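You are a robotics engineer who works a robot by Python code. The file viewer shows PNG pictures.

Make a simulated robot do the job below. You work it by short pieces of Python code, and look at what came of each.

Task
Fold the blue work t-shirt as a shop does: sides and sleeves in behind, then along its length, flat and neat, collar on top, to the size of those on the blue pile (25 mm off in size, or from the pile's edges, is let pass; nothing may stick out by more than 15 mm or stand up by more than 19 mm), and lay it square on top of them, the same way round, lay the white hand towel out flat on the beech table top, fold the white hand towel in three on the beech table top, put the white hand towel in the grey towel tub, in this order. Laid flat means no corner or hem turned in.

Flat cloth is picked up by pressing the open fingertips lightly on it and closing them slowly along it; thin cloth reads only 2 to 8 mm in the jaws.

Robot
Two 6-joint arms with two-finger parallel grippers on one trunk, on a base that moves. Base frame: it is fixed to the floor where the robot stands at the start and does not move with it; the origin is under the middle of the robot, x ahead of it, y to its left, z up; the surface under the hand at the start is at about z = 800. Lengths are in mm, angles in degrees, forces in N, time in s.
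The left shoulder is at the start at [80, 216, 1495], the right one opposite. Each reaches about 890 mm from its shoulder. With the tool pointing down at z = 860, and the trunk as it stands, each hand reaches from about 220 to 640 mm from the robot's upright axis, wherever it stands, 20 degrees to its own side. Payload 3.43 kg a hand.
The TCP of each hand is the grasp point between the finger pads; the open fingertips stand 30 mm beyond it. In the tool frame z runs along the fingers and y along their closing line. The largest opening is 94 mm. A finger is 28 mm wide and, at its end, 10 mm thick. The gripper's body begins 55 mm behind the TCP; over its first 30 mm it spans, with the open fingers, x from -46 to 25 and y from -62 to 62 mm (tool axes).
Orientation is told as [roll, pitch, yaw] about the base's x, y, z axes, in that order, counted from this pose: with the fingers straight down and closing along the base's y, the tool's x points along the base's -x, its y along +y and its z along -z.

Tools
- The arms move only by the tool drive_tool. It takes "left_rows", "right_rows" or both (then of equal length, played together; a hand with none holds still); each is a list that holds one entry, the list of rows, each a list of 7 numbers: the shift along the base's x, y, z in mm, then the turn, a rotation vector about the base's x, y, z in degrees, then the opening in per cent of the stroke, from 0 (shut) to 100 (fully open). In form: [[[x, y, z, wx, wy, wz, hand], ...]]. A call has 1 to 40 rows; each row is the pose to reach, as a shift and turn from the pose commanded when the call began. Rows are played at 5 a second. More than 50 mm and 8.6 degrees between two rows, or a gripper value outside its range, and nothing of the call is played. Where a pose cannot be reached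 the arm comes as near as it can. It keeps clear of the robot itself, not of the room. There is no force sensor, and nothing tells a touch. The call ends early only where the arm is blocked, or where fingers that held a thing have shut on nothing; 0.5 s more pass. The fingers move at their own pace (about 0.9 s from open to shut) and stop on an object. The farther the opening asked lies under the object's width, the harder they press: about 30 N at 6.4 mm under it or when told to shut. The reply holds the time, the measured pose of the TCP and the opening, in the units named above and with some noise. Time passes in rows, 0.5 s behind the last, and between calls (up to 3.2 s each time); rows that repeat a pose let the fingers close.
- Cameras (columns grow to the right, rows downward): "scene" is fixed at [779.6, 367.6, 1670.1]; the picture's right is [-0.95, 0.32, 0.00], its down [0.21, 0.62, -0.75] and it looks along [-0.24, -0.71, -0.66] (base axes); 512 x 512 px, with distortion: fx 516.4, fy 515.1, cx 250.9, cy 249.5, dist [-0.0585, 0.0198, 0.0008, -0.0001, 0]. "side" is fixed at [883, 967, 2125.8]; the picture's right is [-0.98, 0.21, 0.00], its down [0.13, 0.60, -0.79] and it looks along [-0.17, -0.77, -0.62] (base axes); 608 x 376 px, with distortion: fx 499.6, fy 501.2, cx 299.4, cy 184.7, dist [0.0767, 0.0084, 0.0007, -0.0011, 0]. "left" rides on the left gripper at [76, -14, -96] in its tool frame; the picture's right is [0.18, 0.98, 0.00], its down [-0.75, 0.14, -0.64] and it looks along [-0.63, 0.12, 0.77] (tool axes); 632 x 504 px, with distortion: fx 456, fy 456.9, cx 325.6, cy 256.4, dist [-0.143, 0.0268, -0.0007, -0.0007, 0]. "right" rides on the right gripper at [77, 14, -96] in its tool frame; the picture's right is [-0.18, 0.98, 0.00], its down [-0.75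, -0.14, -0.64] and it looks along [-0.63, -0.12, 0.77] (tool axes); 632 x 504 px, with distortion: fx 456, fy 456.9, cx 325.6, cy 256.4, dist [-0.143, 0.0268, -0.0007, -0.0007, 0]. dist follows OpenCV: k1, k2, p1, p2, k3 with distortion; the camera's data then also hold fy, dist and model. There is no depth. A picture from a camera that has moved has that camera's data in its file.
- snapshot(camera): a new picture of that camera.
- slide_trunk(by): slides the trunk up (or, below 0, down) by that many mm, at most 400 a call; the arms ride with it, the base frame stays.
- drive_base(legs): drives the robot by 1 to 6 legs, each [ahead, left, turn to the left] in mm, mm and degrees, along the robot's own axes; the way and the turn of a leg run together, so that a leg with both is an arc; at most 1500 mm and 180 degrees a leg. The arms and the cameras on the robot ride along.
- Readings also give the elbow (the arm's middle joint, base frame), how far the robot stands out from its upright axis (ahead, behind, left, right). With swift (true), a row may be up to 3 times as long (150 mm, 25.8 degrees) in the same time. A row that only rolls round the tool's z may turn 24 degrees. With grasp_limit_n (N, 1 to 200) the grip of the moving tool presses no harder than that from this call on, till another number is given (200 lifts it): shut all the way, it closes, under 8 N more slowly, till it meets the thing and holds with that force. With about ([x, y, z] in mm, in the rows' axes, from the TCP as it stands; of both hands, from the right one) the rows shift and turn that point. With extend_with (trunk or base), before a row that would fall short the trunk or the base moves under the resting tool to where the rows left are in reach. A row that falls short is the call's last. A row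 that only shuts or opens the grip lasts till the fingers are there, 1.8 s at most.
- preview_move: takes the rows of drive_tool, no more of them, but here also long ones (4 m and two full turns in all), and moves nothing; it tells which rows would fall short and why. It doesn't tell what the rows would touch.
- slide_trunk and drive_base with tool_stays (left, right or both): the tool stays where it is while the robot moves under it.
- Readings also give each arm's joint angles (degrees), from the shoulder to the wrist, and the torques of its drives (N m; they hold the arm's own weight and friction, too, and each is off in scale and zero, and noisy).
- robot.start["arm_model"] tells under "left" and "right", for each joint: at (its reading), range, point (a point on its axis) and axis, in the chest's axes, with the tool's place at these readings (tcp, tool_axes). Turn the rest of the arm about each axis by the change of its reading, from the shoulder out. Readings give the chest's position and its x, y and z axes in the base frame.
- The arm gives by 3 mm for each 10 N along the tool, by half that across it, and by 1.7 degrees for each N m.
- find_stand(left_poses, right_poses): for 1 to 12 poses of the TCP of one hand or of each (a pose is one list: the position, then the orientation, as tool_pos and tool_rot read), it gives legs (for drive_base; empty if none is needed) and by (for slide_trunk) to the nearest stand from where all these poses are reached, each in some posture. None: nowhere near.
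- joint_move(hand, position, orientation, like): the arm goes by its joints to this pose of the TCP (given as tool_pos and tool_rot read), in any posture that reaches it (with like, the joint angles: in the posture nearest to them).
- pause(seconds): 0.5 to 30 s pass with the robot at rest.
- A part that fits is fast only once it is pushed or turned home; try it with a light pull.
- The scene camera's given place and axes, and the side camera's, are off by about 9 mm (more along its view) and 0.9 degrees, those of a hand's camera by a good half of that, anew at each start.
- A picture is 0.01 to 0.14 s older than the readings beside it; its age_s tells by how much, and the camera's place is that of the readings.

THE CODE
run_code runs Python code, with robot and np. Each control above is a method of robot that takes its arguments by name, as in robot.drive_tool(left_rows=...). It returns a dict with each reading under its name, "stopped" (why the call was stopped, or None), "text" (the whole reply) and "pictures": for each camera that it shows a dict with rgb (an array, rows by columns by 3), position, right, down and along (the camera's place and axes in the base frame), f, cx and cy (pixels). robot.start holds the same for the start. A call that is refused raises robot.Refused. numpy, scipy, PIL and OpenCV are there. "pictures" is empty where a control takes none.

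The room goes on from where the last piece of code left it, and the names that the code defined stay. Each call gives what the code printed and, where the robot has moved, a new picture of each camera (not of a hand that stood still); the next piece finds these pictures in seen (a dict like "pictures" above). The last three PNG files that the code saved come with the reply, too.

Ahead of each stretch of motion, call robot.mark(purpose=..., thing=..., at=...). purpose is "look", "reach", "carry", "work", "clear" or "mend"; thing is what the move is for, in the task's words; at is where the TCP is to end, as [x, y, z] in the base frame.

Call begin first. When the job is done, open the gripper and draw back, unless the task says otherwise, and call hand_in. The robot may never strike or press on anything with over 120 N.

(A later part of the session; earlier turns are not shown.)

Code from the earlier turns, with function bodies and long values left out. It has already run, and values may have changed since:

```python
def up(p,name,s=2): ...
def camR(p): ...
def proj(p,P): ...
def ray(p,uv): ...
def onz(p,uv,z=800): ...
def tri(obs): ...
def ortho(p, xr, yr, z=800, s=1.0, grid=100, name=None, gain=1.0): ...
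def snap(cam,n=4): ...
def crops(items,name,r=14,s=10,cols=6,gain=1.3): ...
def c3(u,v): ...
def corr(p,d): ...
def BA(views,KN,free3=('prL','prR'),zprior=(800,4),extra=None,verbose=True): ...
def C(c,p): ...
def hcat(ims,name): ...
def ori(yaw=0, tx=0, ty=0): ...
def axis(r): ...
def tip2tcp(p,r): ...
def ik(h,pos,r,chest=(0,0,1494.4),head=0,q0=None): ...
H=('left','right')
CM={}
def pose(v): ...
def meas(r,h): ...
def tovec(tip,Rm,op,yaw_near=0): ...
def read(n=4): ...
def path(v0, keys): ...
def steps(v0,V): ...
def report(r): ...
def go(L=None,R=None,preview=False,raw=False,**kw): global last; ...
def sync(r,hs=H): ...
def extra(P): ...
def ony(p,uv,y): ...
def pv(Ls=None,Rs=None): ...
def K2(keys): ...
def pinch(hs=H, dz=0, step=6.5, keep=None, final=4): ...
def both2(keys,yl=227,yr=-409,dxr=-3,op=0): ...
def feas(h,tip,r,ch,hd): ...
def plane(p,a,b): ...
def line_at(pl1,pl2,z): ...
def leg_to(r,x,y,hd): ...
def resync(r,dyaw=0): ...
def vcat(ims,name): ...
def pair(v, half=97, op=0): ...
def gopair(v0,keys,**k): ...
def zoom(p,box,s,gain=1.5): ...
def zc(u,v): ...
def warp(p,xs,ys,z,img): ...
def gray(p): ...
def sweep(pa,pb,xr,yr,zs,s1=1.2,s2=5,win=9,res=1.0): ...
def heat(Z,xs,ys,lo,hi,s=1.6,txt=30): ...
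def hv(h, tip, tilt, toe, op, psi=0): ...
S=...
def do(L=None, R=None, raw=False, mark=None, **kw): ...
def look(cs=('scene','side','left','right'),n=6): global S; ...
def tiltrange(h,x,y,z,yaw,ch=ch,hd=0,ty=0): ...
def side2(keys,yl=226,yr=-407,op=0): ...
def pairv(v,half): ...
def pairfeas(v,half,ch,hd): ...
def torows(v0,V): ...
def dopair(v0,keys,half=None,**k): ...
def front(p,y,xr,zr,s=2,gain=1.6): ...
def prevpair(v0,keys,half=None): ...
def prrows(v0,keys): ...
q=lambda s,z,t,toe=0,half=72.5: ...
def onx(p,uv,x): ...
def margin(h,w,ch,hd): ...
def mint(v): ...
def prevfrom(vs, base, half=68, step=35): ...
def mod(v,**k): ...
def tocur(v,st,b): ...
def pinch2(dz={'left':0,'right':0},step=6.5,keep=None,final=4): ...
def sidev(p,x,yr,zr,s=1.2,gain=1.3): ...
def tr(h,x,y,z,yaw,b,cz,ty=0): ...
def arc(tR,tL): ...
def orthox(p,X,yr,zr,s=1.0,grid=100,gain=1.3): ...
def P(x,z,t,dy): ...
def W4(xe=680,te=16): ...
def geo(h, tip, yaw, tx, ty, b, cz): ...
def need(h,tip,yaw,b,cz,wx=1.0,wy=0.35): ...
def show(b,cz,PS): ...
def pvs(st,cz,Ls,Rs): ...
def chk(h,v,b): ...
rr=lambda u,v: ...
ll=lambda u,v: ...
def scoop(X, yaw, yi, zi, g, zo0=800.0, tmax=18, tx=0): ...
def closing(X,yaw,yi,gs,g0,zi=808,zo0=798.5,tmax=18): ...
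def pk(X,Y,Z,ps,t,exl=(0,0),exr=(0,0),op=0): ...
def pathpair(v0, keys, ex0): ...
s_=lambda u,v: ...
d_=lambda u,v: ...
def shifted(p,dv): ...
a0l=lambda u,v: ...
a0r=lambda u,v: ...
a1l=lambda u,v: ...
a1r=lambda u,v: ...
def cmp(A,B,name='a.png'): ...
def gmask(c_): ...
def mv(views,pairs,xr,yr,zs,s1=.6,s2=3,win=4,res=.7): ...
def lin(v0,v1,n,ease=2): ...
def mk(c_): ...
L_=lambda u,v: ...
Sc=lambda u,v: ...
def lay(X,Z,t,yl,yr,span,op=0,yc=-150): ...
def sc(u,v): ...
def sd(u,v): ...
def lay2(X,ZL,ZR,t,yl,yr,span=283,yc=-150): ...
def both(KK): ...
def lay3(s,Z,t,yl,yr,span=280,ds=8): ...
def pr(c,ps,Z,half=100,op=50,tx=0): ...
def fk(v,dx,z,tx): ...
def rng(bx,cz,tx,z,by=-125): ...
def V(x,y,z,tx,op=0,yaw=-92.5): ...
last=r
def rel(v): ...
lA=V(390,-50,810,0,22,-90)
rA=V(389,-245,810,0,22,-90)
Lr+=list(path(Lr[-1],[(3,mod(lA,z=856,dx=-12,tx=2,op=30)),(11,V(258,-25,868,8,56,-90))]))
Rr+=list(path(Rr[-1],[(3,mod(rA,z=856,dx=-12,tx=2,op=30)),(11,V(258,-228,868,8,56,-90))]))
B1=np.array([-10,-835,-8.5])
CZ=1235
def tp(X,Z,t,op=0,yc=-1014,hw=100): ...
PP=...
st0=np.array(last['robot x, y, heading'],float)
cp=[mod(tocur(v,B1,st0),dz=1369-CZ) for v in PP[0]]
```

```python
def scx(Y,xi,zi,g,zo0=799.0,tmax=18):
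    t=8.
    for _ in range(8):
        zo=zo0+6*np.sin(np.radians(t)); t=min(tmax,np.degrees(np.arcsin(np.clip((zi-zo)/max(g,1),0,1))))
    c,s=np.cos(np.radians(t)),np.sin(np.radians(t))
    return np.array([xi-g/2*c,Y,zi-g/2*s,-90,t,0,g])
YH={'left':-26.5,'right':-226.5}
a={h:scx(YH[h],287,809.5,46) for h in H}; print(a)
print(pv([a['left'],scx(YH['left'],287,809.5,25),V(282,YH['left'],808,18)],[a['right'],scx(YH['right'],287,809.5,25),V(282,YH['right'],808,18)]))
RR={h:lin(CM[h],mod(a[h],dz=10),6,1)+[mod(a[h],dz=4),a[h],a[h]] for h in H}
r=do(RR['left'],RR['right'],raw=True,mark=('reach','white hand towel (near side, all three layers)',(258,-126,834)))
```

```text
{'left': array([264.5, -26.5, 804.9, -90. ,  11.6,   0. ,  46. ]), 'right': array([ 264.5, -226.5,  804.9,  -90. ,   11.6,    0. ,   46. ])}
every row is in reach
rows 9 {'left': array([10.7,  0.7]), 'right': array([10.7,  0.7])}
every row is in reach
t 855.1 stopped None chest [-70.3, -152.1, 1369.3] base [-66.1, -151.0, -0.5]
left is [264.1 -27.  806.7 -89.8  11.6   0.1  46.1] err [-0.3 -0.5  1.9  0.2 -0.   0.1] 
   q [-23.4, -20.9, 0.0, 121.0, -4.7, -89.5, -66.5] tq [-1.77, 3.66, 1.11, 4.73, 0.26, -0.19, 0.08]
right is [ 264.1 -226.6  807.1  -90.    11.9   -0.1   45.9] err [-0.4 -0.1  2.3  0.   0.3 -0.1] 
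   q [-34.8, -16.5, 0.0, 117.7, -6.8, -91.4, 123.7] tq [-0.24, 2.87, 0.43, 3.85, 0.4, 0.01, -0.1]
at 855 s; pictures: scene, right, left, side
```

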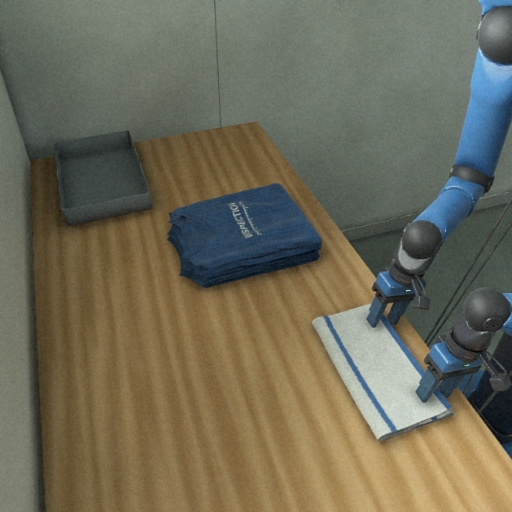

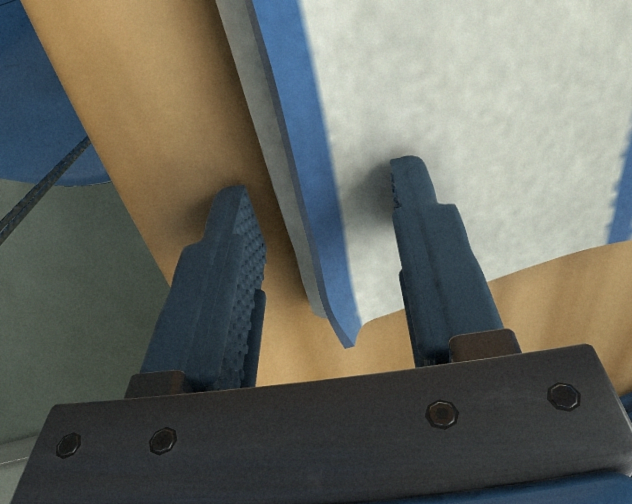

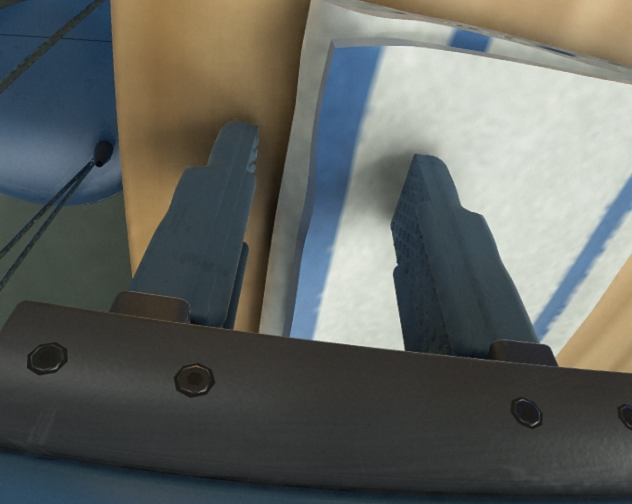

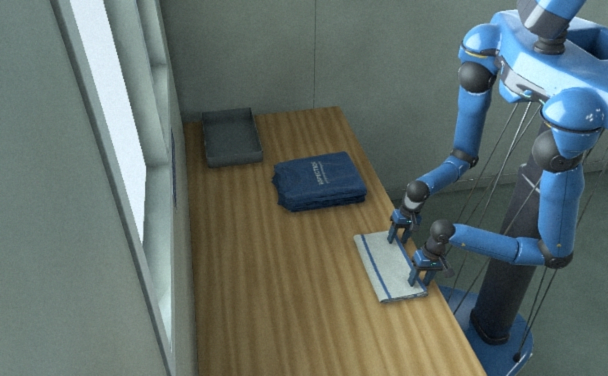

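```python
RR={}
for h in H:
    rows=[]; prev=46
    for g in (41,36,31,26,21,16,11,0,0,0):
        v=scx(YH[h],287,809.3,max(prev,11),zo0=798.7); v[6]=g; rows.append(v); prev=g
    RR[h]=rows
r=do(RR['left'],RR['right'],raw=True)
look(('left','right'),6)
hcat([zoom(S['left'],(190,0,480,260),3,1.2),zoom(S['right'],(190,0,480,300),3,1.2)],'a.png')
```

```text
rows 10 {'left': array([2.5, 2. ]), 'right': array([2.5, 2. ])}
every row is in reach
t 857.2 stopped None chest [-70.7, -151.9, 1369.1] base [-66.2, -151.0, -0.5]
left is [280.3 -27.9 809.8 -90.2  18.1  -0.4  10.4] err [-1.4 -1.4  2.2 -0.2  0.1 -0.4] 
   q [-24.1, -22.4, 0.0, 121.4, -7.1, -82.5, -65.7] tq [-0.75, 3.27, 1.09, 4.81, -1.08, -0.16, 0.11]
right is [ 280.4 -225.4  810.3  -89.7   18.1    0.2   11.6] err [-1.3  1.1  2.7  0.3  0.1  0.2] 
   q [-35.8, -17.6, 0.0, 118.0, -10.2, -85.5, 124.6] tq [0.7, 1.3, 0.42, 3.44, -1.19, -0.28, 0.0]
at 857 s; pictures: scene, right, left, side, a.png
```

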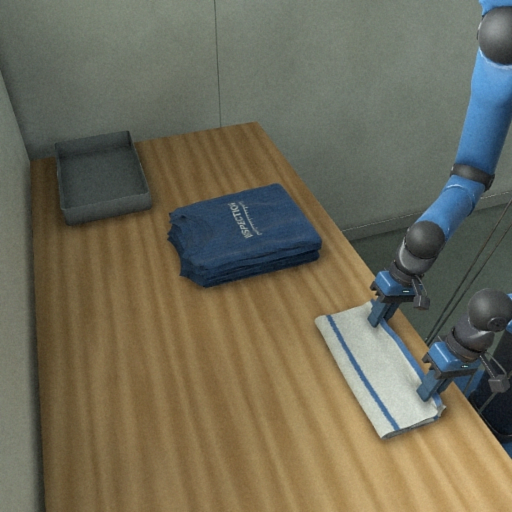

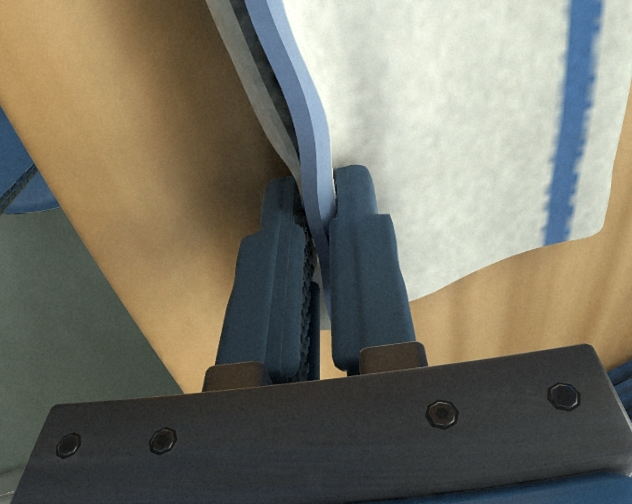

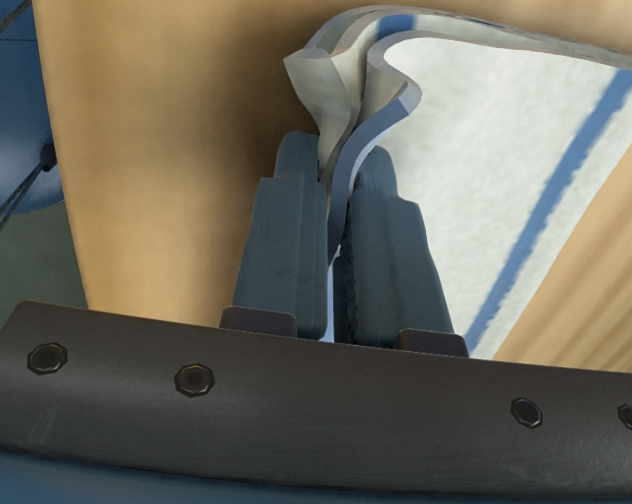

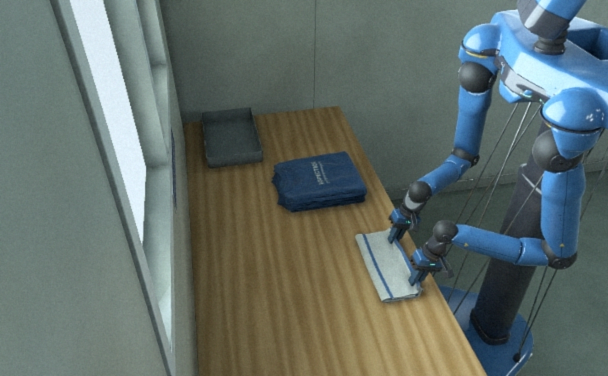

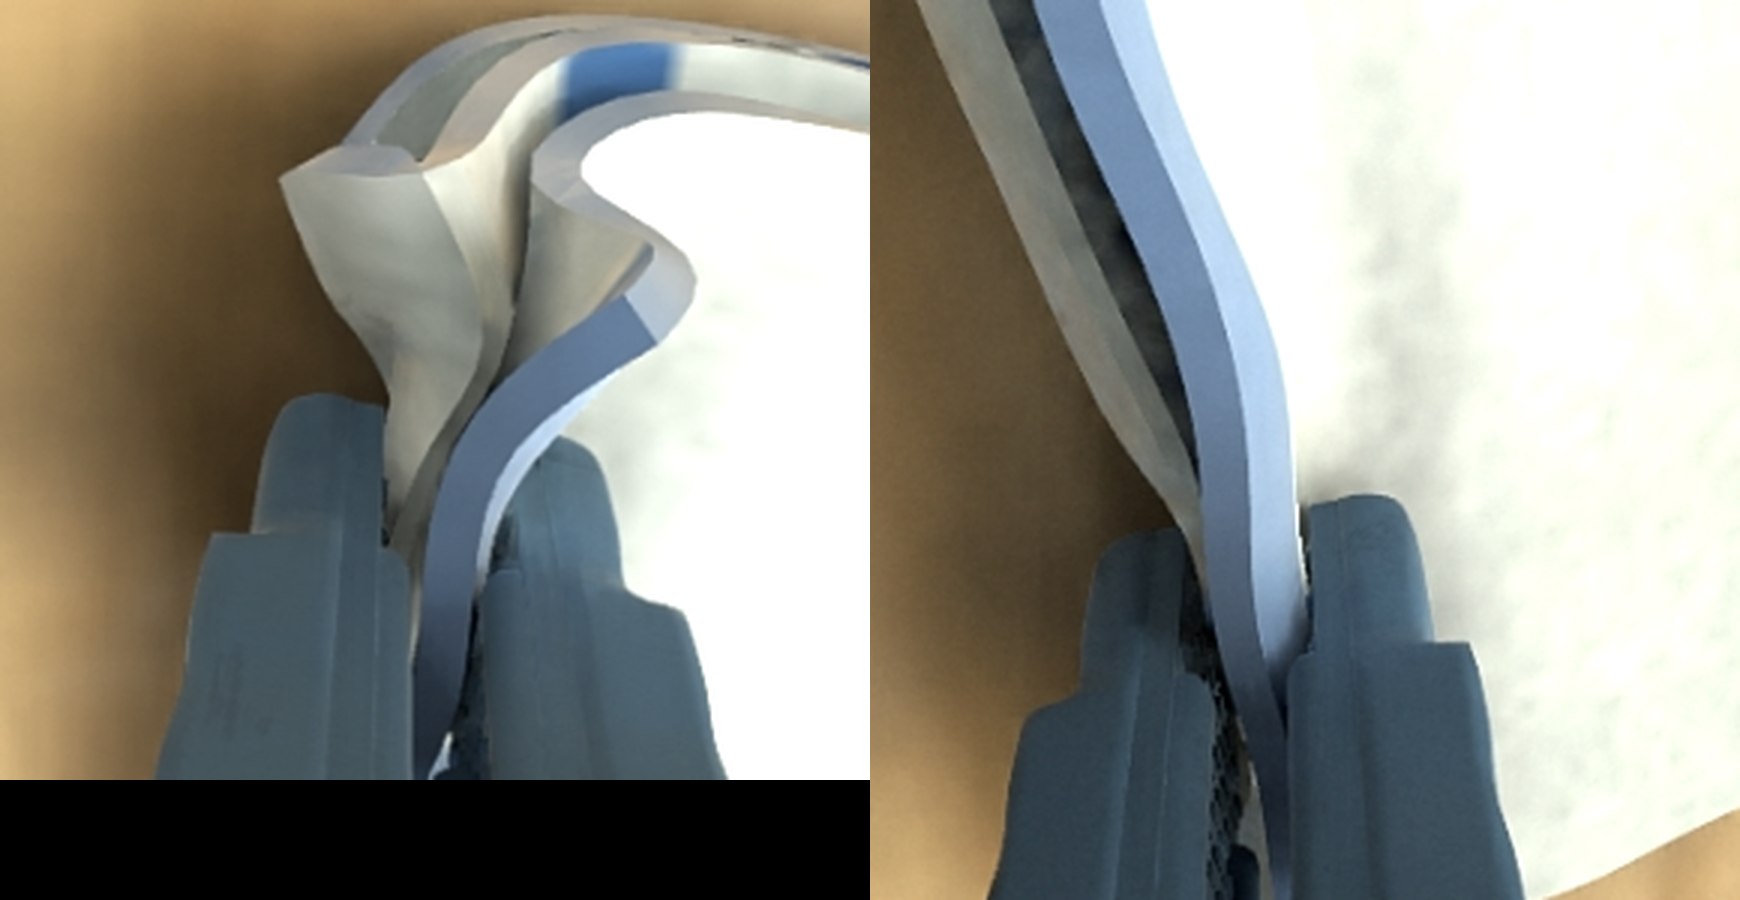

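```python
l0,r0_=CM['left'].copy(),CM['right'].copy()
AR=[(3,288,835,18),(7,335,895,22),(11,405,950,28),(15,480,1000,33)]
Lk=[(n,mod(l0,x=X,z=z,tx=t)) for n,X,z,t in AR]; Rk=[(n,mod(r0_,x=X,z=z,tx=t)) for n,X,z,t in AR]
r=do(Lk,Rk,mark=('carry','white hand towel (to the grey towel tub)',(727,-1014,850)))
look(n=6)
hcat([zoom(S['scene'],(250,200,450,430),4,1.1),zoom(S['side'],(310,170,430,300),7,1.1)],'a.png')
```

```text
rows 15 {'left': array([28.7,  1.6]), 'right': array([28.7,  1.6])}
every row is in reach
t 860.8 stopped None chest [-68.8, -151.9, 1369.0] base [-66.1, -151.0, -0.5]
left is [480.4 -26.9 999.8 -90.2  32.8  -0.3   9.4] err [ 0.4 -0.4 -0.2 -0.2 -0.2 -0.3] 
   q [-14.2, 8.3, 0.0, 123.0, -7.6, -99.2, -79.1] tq [-0.5, 13.77, 1.11, 6.43, -1.0, 0.59, 0.05]
right is [ 480.  -226.1 1000.6  -89.7   32.5    0.3   10. ] err [ 0.   0.4  0.6  0.3 -0.5  0.3] 
   q [-22.7, 11.2, 0.0, 119.4, -11.8, -99.7, 106.9] tq [1.18, 14.95, 0.24, 5.49, -1.37, 0.51, -0.06]
at 863 s; pictures: scene, right, left, side, a.png
```

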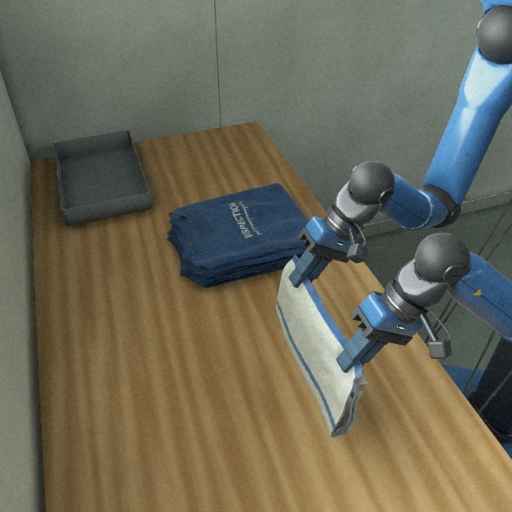

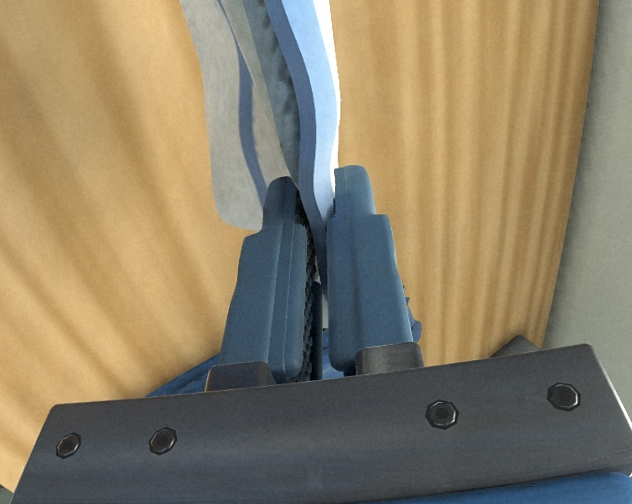

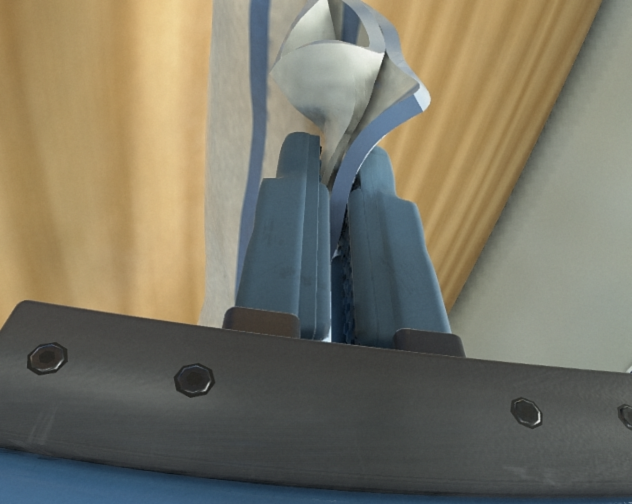

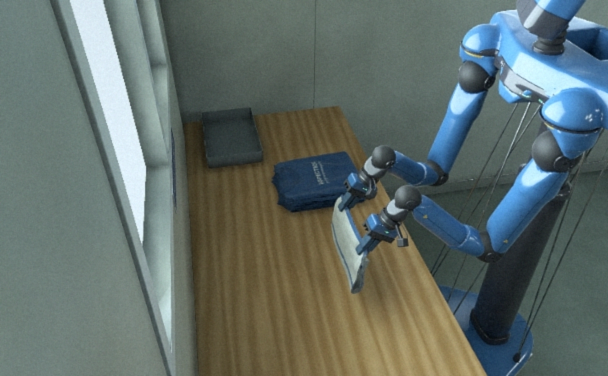

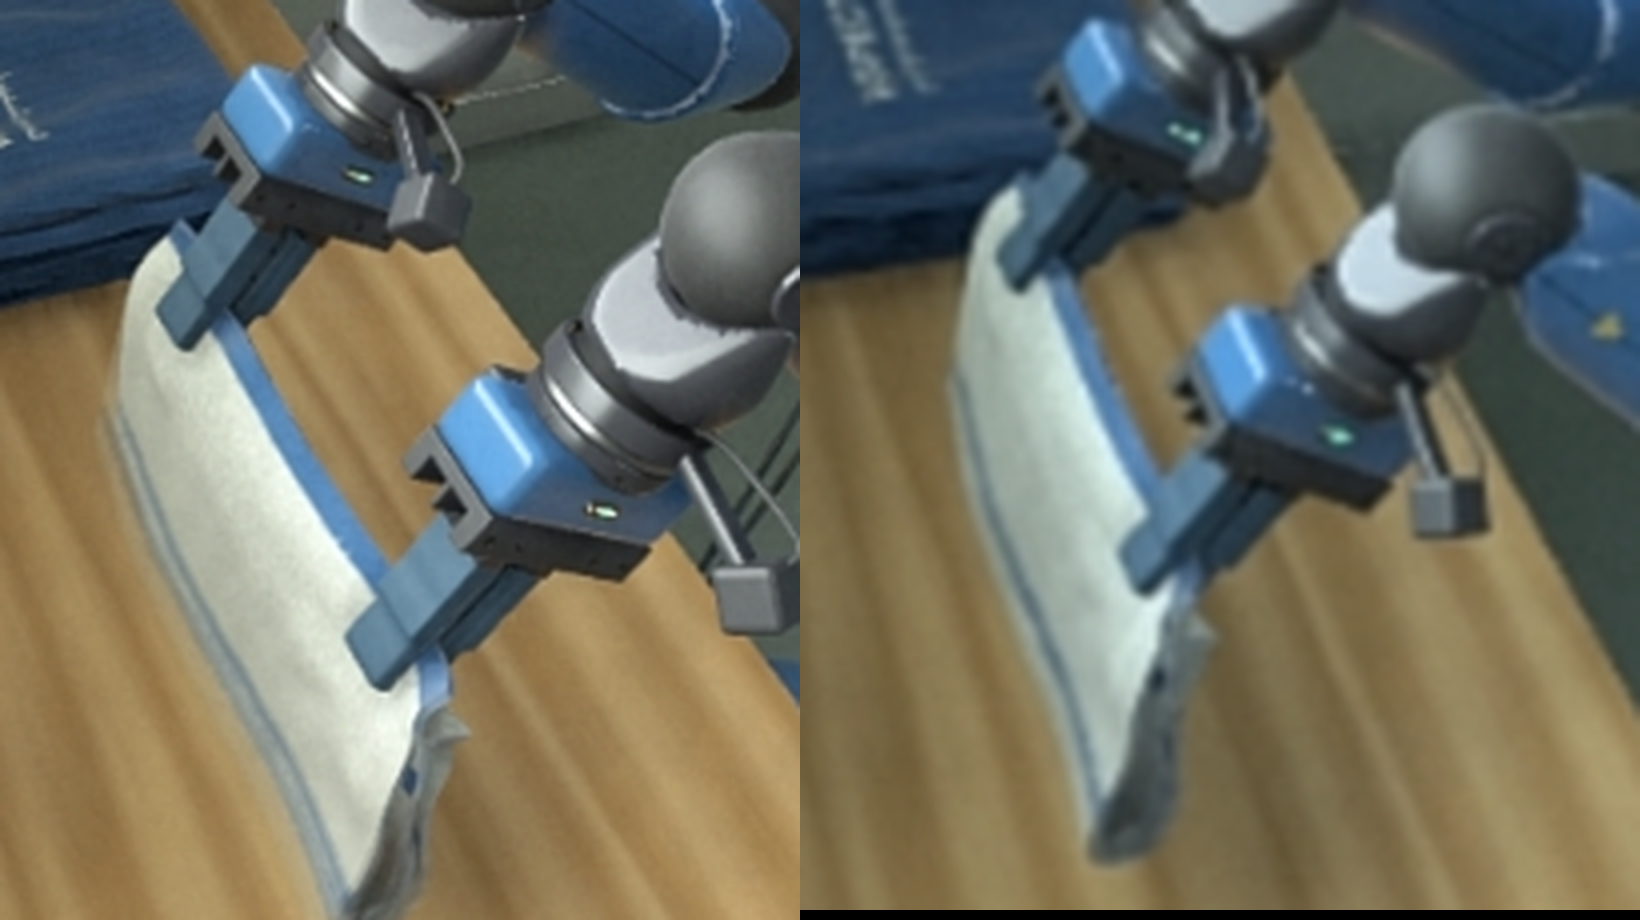

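```python
st0=np.array(last['robot x, y, heading'],float)
cp=[mod(tocur(v,B1,st0),dz=1369-CZ) for v in tp(828,1035,47,hw=99)]
r=do([(16,cp[0])],[(16,cp[1])])
if r is not None and r['stopped'] is None and min(r['left_grip_width'],r['right_grip_width'])>7.5:
    leg=leg_to(last,*B1); print(leg); h0=last['robot x, y, heading'][2]
    r=robot.drive_base(legs=[leg]); print(r['stopped']); last=r; resync(r,r['robot x, y, heading'][2]-h0); report(r)
```

```text
rows 16 {'left': array([32.2,  1.5]), 'right': array([34.3,  1.5])}
every row is in reach
t 867.0 stopped None chest [-68.6, -152.0, 1369.0] base [-66.1, -151.0, -0.5]
left is [ 775.  -113.9 1168.8  -82.3   46.3    6.5    9.2] err [ 0.1 -0.3 -0.2 -0.3 -0.2 -0. ] 
   q [-18.3, 58.6, 0.0, 59.8, -19.7, -75.7, -66.2] tq [-0.95, 27.54, 1.1, 7.58, -0.59, 0.72, 0.15]
right is [ 802.3 -309.6 1168.2  -81.9   46.1    6.5   10. ] err [-0.1  0.1 -0.8  0.1 -0.4 -0.1] 
   q [-3.6, 58.3, 0.0, 60.3, 3.7, -72.2, 85.4] tq [0.5, 31.92, 0.23, 6.19, -0.16, 0.93, -0.09]
[109.68215844685037, -678.0405480293263, -8.0]
None
{'left': array([ 831.6, -908.7, 1168.5,  -89.9,   46.8,    0.1,    0. ]), 'right': array([  832.6, -1106.5,  1168. ,   -89.4,    46.7,     0.3,     0. ])}
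t 871.5 stopped None chest [-9.0, -832.6, 1369.0] base [-8.8, -831.6, -8.4]
left is [ 831.6 -908.7 1168.5  -89.9   46.8    0.1    9.2] err [0. 0. 0. 0. 0. 0.] 
   q [-18.3, 58.4, 0.0, 60.1, -19.7, -75.7, -66.0] tq [-0.68, 27.9, 1.08, 7.04, -0.74, 0.66, 0.03]
right is [  832.6 -1106.5  1168.    -89.4    46.7     0.3    10. ] err [0. 0. 0. 0. 0. 0.] 
   q [-3.6, 58.3, 0.0, 60.4, 3.7, -72.1, 85.2] tq [0.61, 31.92, 0.41, 6.3, -0.12, 0.9, -0.04]
at 872 s; pictures: scene, right, left, side
```

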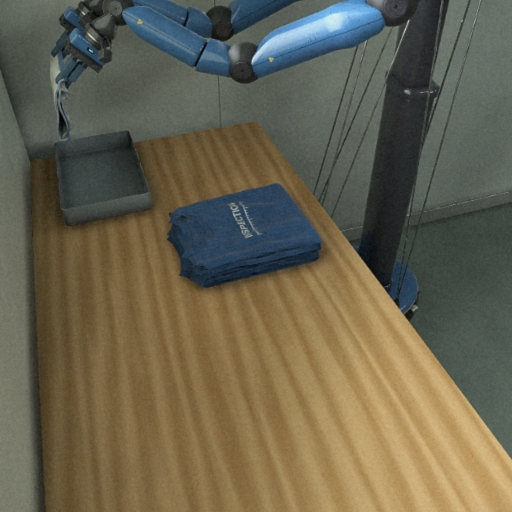

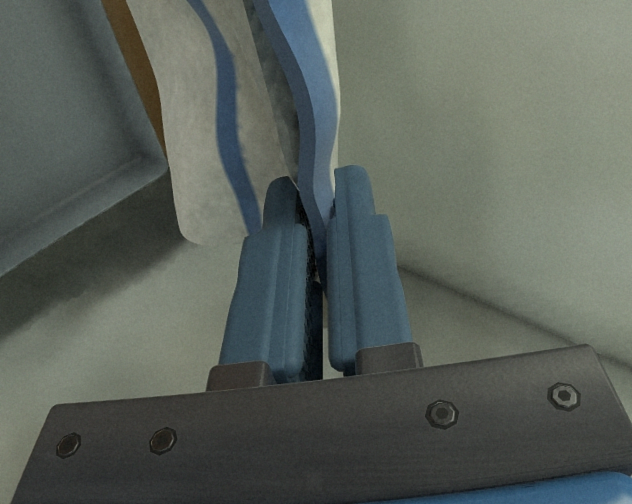

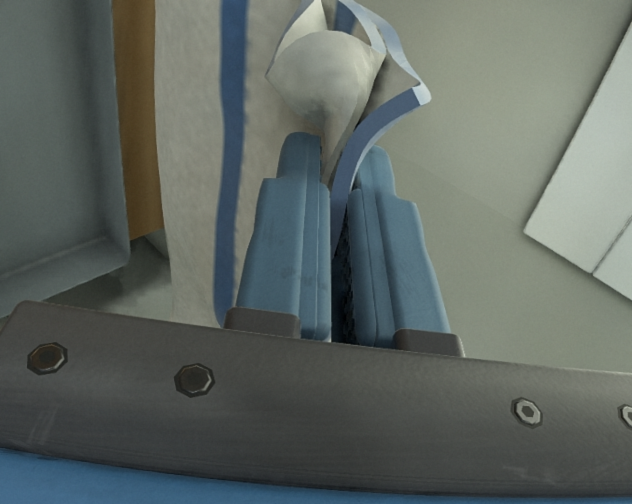

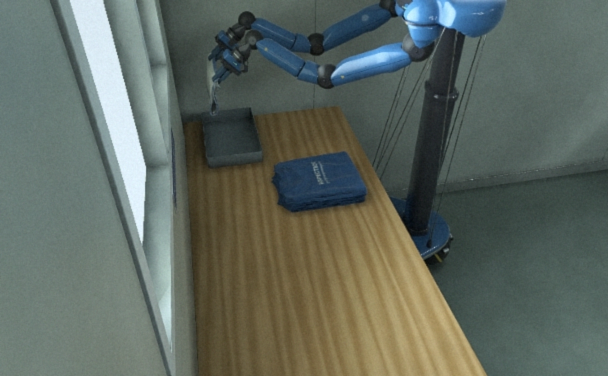

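```python
r=robot.slide_trunk(by=-134); print(r['stopped']); last=r; resync(r,0); report(r); print(r['left_elbow'],r['right_elbow'])
look(n=8)
hcat([zoom(S['scene'],(20,30,200,240),5,1.3),zoom(S['side'],(180,50,290,180),8,1.3)],'a.png')
hcat([ortho(S['left'],(640,960),(-1280,-780),z=862,s=1.7,grid=50,gain=1.6),ortho(S['right'],(640,960),(-1280,-780),z=862,s=1.7,grid=50,gain=1.6)],'b.png')
```

```text
None
{'left': array([ 831.1, -907.9, 1035.2,  -89.8,   46.7,    0.1,    0. ]), 'right': array([  832.4, -1105. ,  1035.4,   -89.3,    46.5,     0.3,     0. ])}
t 874.5 stopped None chest [-9.5, -831.6, 1235.5] base [-8.8, -831.5, -8.4]
left is [ 831.1 -907.9 1035.2  -89.8   46.7    0.1    9.2] err [0. 0. 0. 0. 0. 0.] 
   q [-18.3, 58.6, 0.0, 59.8, -19.7, -75.8, -65.9] tq [-1.38, 27.36, 1.08, 7.29, -0.53, 0.81, 0.03]
right is [  832.4 -1105.   1035.4   -89.3    46.5     0.3    10. ] err [0. 0. 0. 0. 0. 0.] 
   q [-3.6, 58.5, 0.0, 60.1, 3.7, -72.3, 85.1] tq [0.05, 31.23, 0.4, 6.2, -0.05, 0.97, 0.03]
[394.0, -776.0, 1078.0] [366.0, -1082.0, 1078.0]
at 876 s; pictures: scene, right, left, side, a.png, b.png
```

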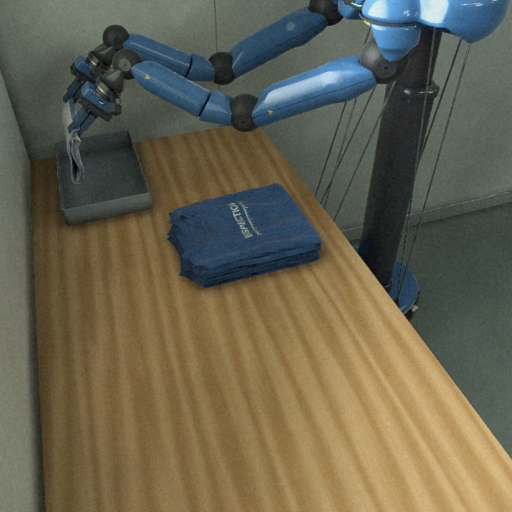

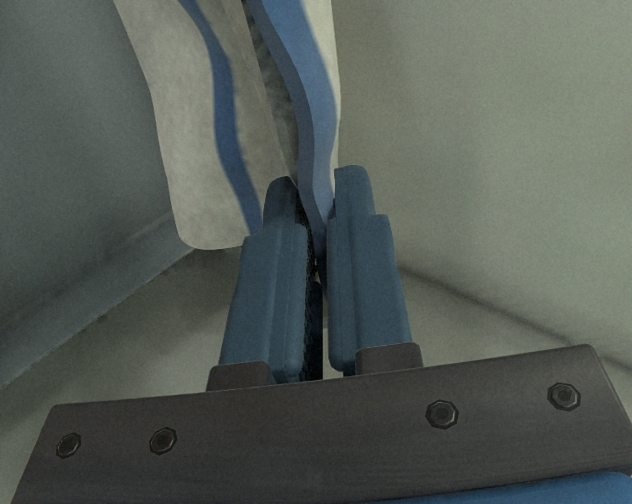

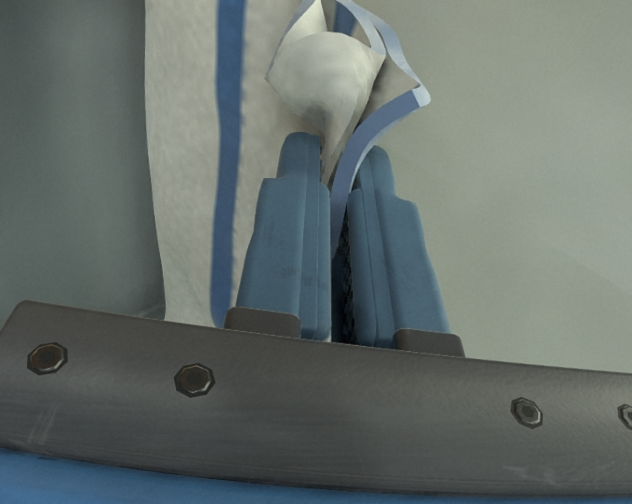

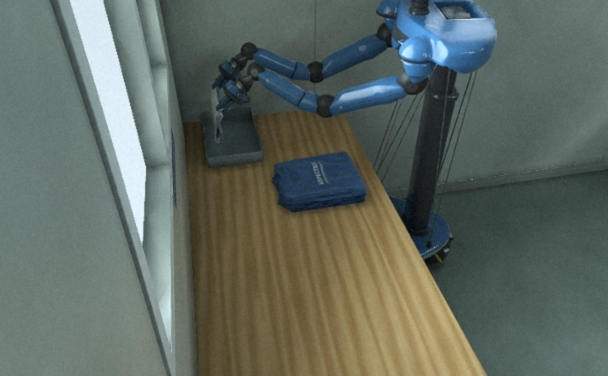

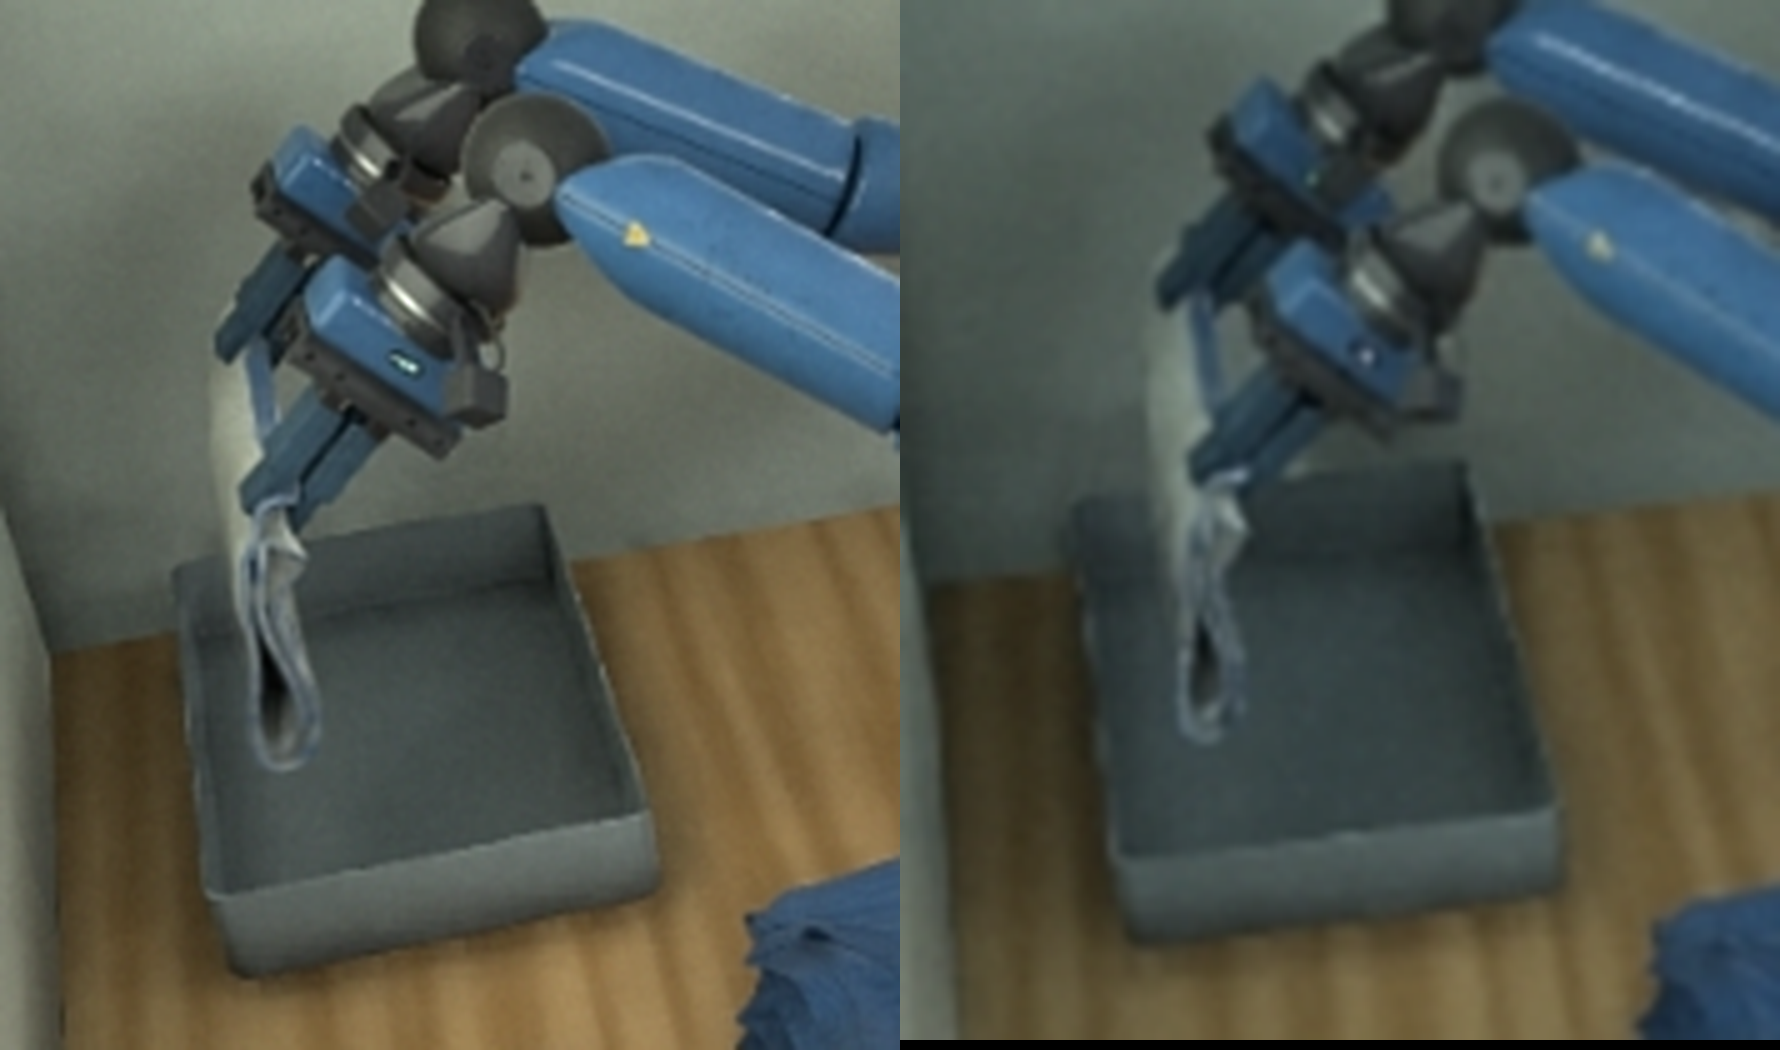

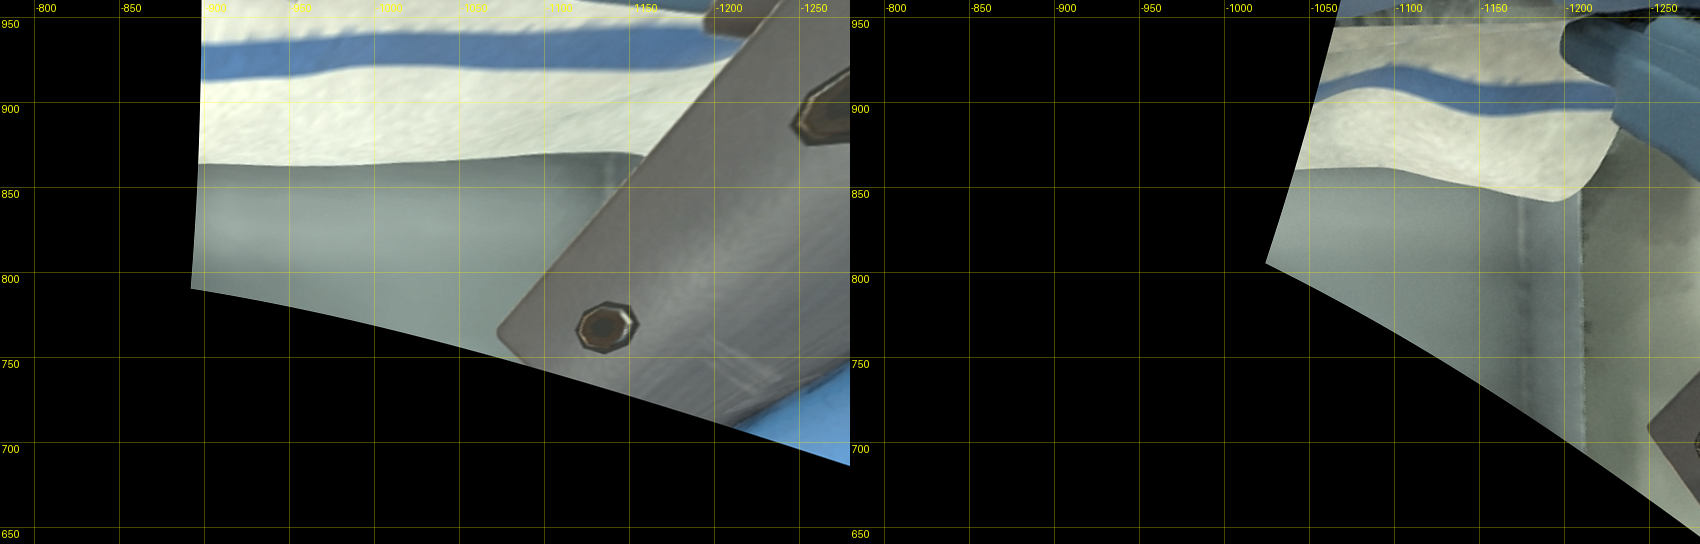

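```python
for nm,uv in (('bottom',(280,770)),('far side',(251,735)),('near side',(320,715))):
    print(nm,ony(S['scene'],np.array([[20+uv[0]/5-.5,30+uv[1]/5-.5]]),-857))
print(ony(S['side'],np.array([[180+(1200-900)/8-.5,50+742/8-.5]]),-857))
for h in H:
    tip=CM[h][:3]; print(h,(proj(S['scene'],tip[None])[0]+.5-[20,30])*5)
ch=np.array(last['chest position'],float); hd=last['robot x, y, heading'][2]
for p in [tp(835,940,45),tp(800,898,38),tp(765,857,30),tp(738,822,22),tp(735,870,24),tp(715,940,30),tp(600,1000,45)]:
    print([ (feas(h,v[:3],ori(*v[3:6]),ch,hd)[0],feas(h,v[:3],ori(*v[3:6]),ch,hd)[2].round()) for h,v in zip(H,p)])
```

```text
bottom [[ 853.8 -857.   909.7]]
far side [[ 863.6 -857.   934.4]]
near side [[ 826.3 -857.   938.7]]
[[ 853.  -857.   907.3]]
left [262.9 512.4]
right [235.1 358.3]
[(np.True_, array([ 386., -772., 1059.])), (np.True_, array([  354., -1085.,  1057.]))]
[(np.True_, array([ 374., -770., 1039.])), (np.True_, array([  341., -1085.,  1035.]))]
[(np.True_, array([ 365., -767., 1026.])), (np.True_, array([  331., -1084.,  1022.]))]
[(np.True_, array([ 366., -767., 1027.])), (np.True_, array([  332., -1084.,  1023.]))]
[(np.True_, array([ 362., -768., 1022.])), (np.True_, array([  328., -1084.,  1017.]))]
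[(np.True_, array([ 347., -770., 1007.])), (np.True_, array([  314., -1085.,   999.]))]
[(np.True_, array([ 262., -768.,  940.])), (np.True_, array([  226., -1084.,   925.]))]
at 876 s; pictures: none, as the robot has not moved
```

```python
T=lambda X,Z,t,op=0: tp(X,Z,t,op,yc=-1015,hw=98.8)
KK=[(6,T(838,942,46)),(9,T(818,908,43)),(13,T(778,866,34)),(17,T(752,840,27))]
r=do(*both(KK),mark=('carry','white hand towel (lay it in the grey towel tub)',(727,-1015,851)))
look(n=8)
hcat([zoom(S['scene'],(20,70,200,240),5,1.3),zoom(S['side'],(180,70,290,180),8,1.3)],'a.png')
hcat([ortho(S['left'],(640,920),(-1230,-800),z=815,s=2,grid=50,gain=1.3),ortho(S['right'],(640,920),(-1230,-800),z=815,s=2,grid=50,gain=1.3)],'b.png')
```

```text
rows 17 {'left': array([20.8,  2.5]), 'right': array([20.8,  2.5])}
every row is in reach
t 879.7 stopped None chest [-9.3, -831.7, 1235.5] base [-8.8, -831.5, -8.4]
left is [ 751.9 -916.3  839.3  -90.3   27.7    0.     8.8] err [-0.1 -0.1 -0.7 -0.3  0.7  0. ] 
   q [-19.7, 48.2, 0.0, 53.2, -13.0, -76.8, -62.3] tq [-0.99, 25.47, 1.15, 7.6, -0.38, 0.21, 0.12]
right is [  752.5 -1113.9   839.    -90.2    27.6     0.1     9.9] err [ 0.5 -0.1 -1.  -0.2  0.6  0.1] 
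   q [-2.7, 46.7, 0.0, 56.0, 2.7, -75.2, 84.7] tq [0.12, 29.66, 0.22, 5.91, -0.24, 0.39, -0.03]
at 880 s; pictures: scene, right, left, side, a.png, b.png
```

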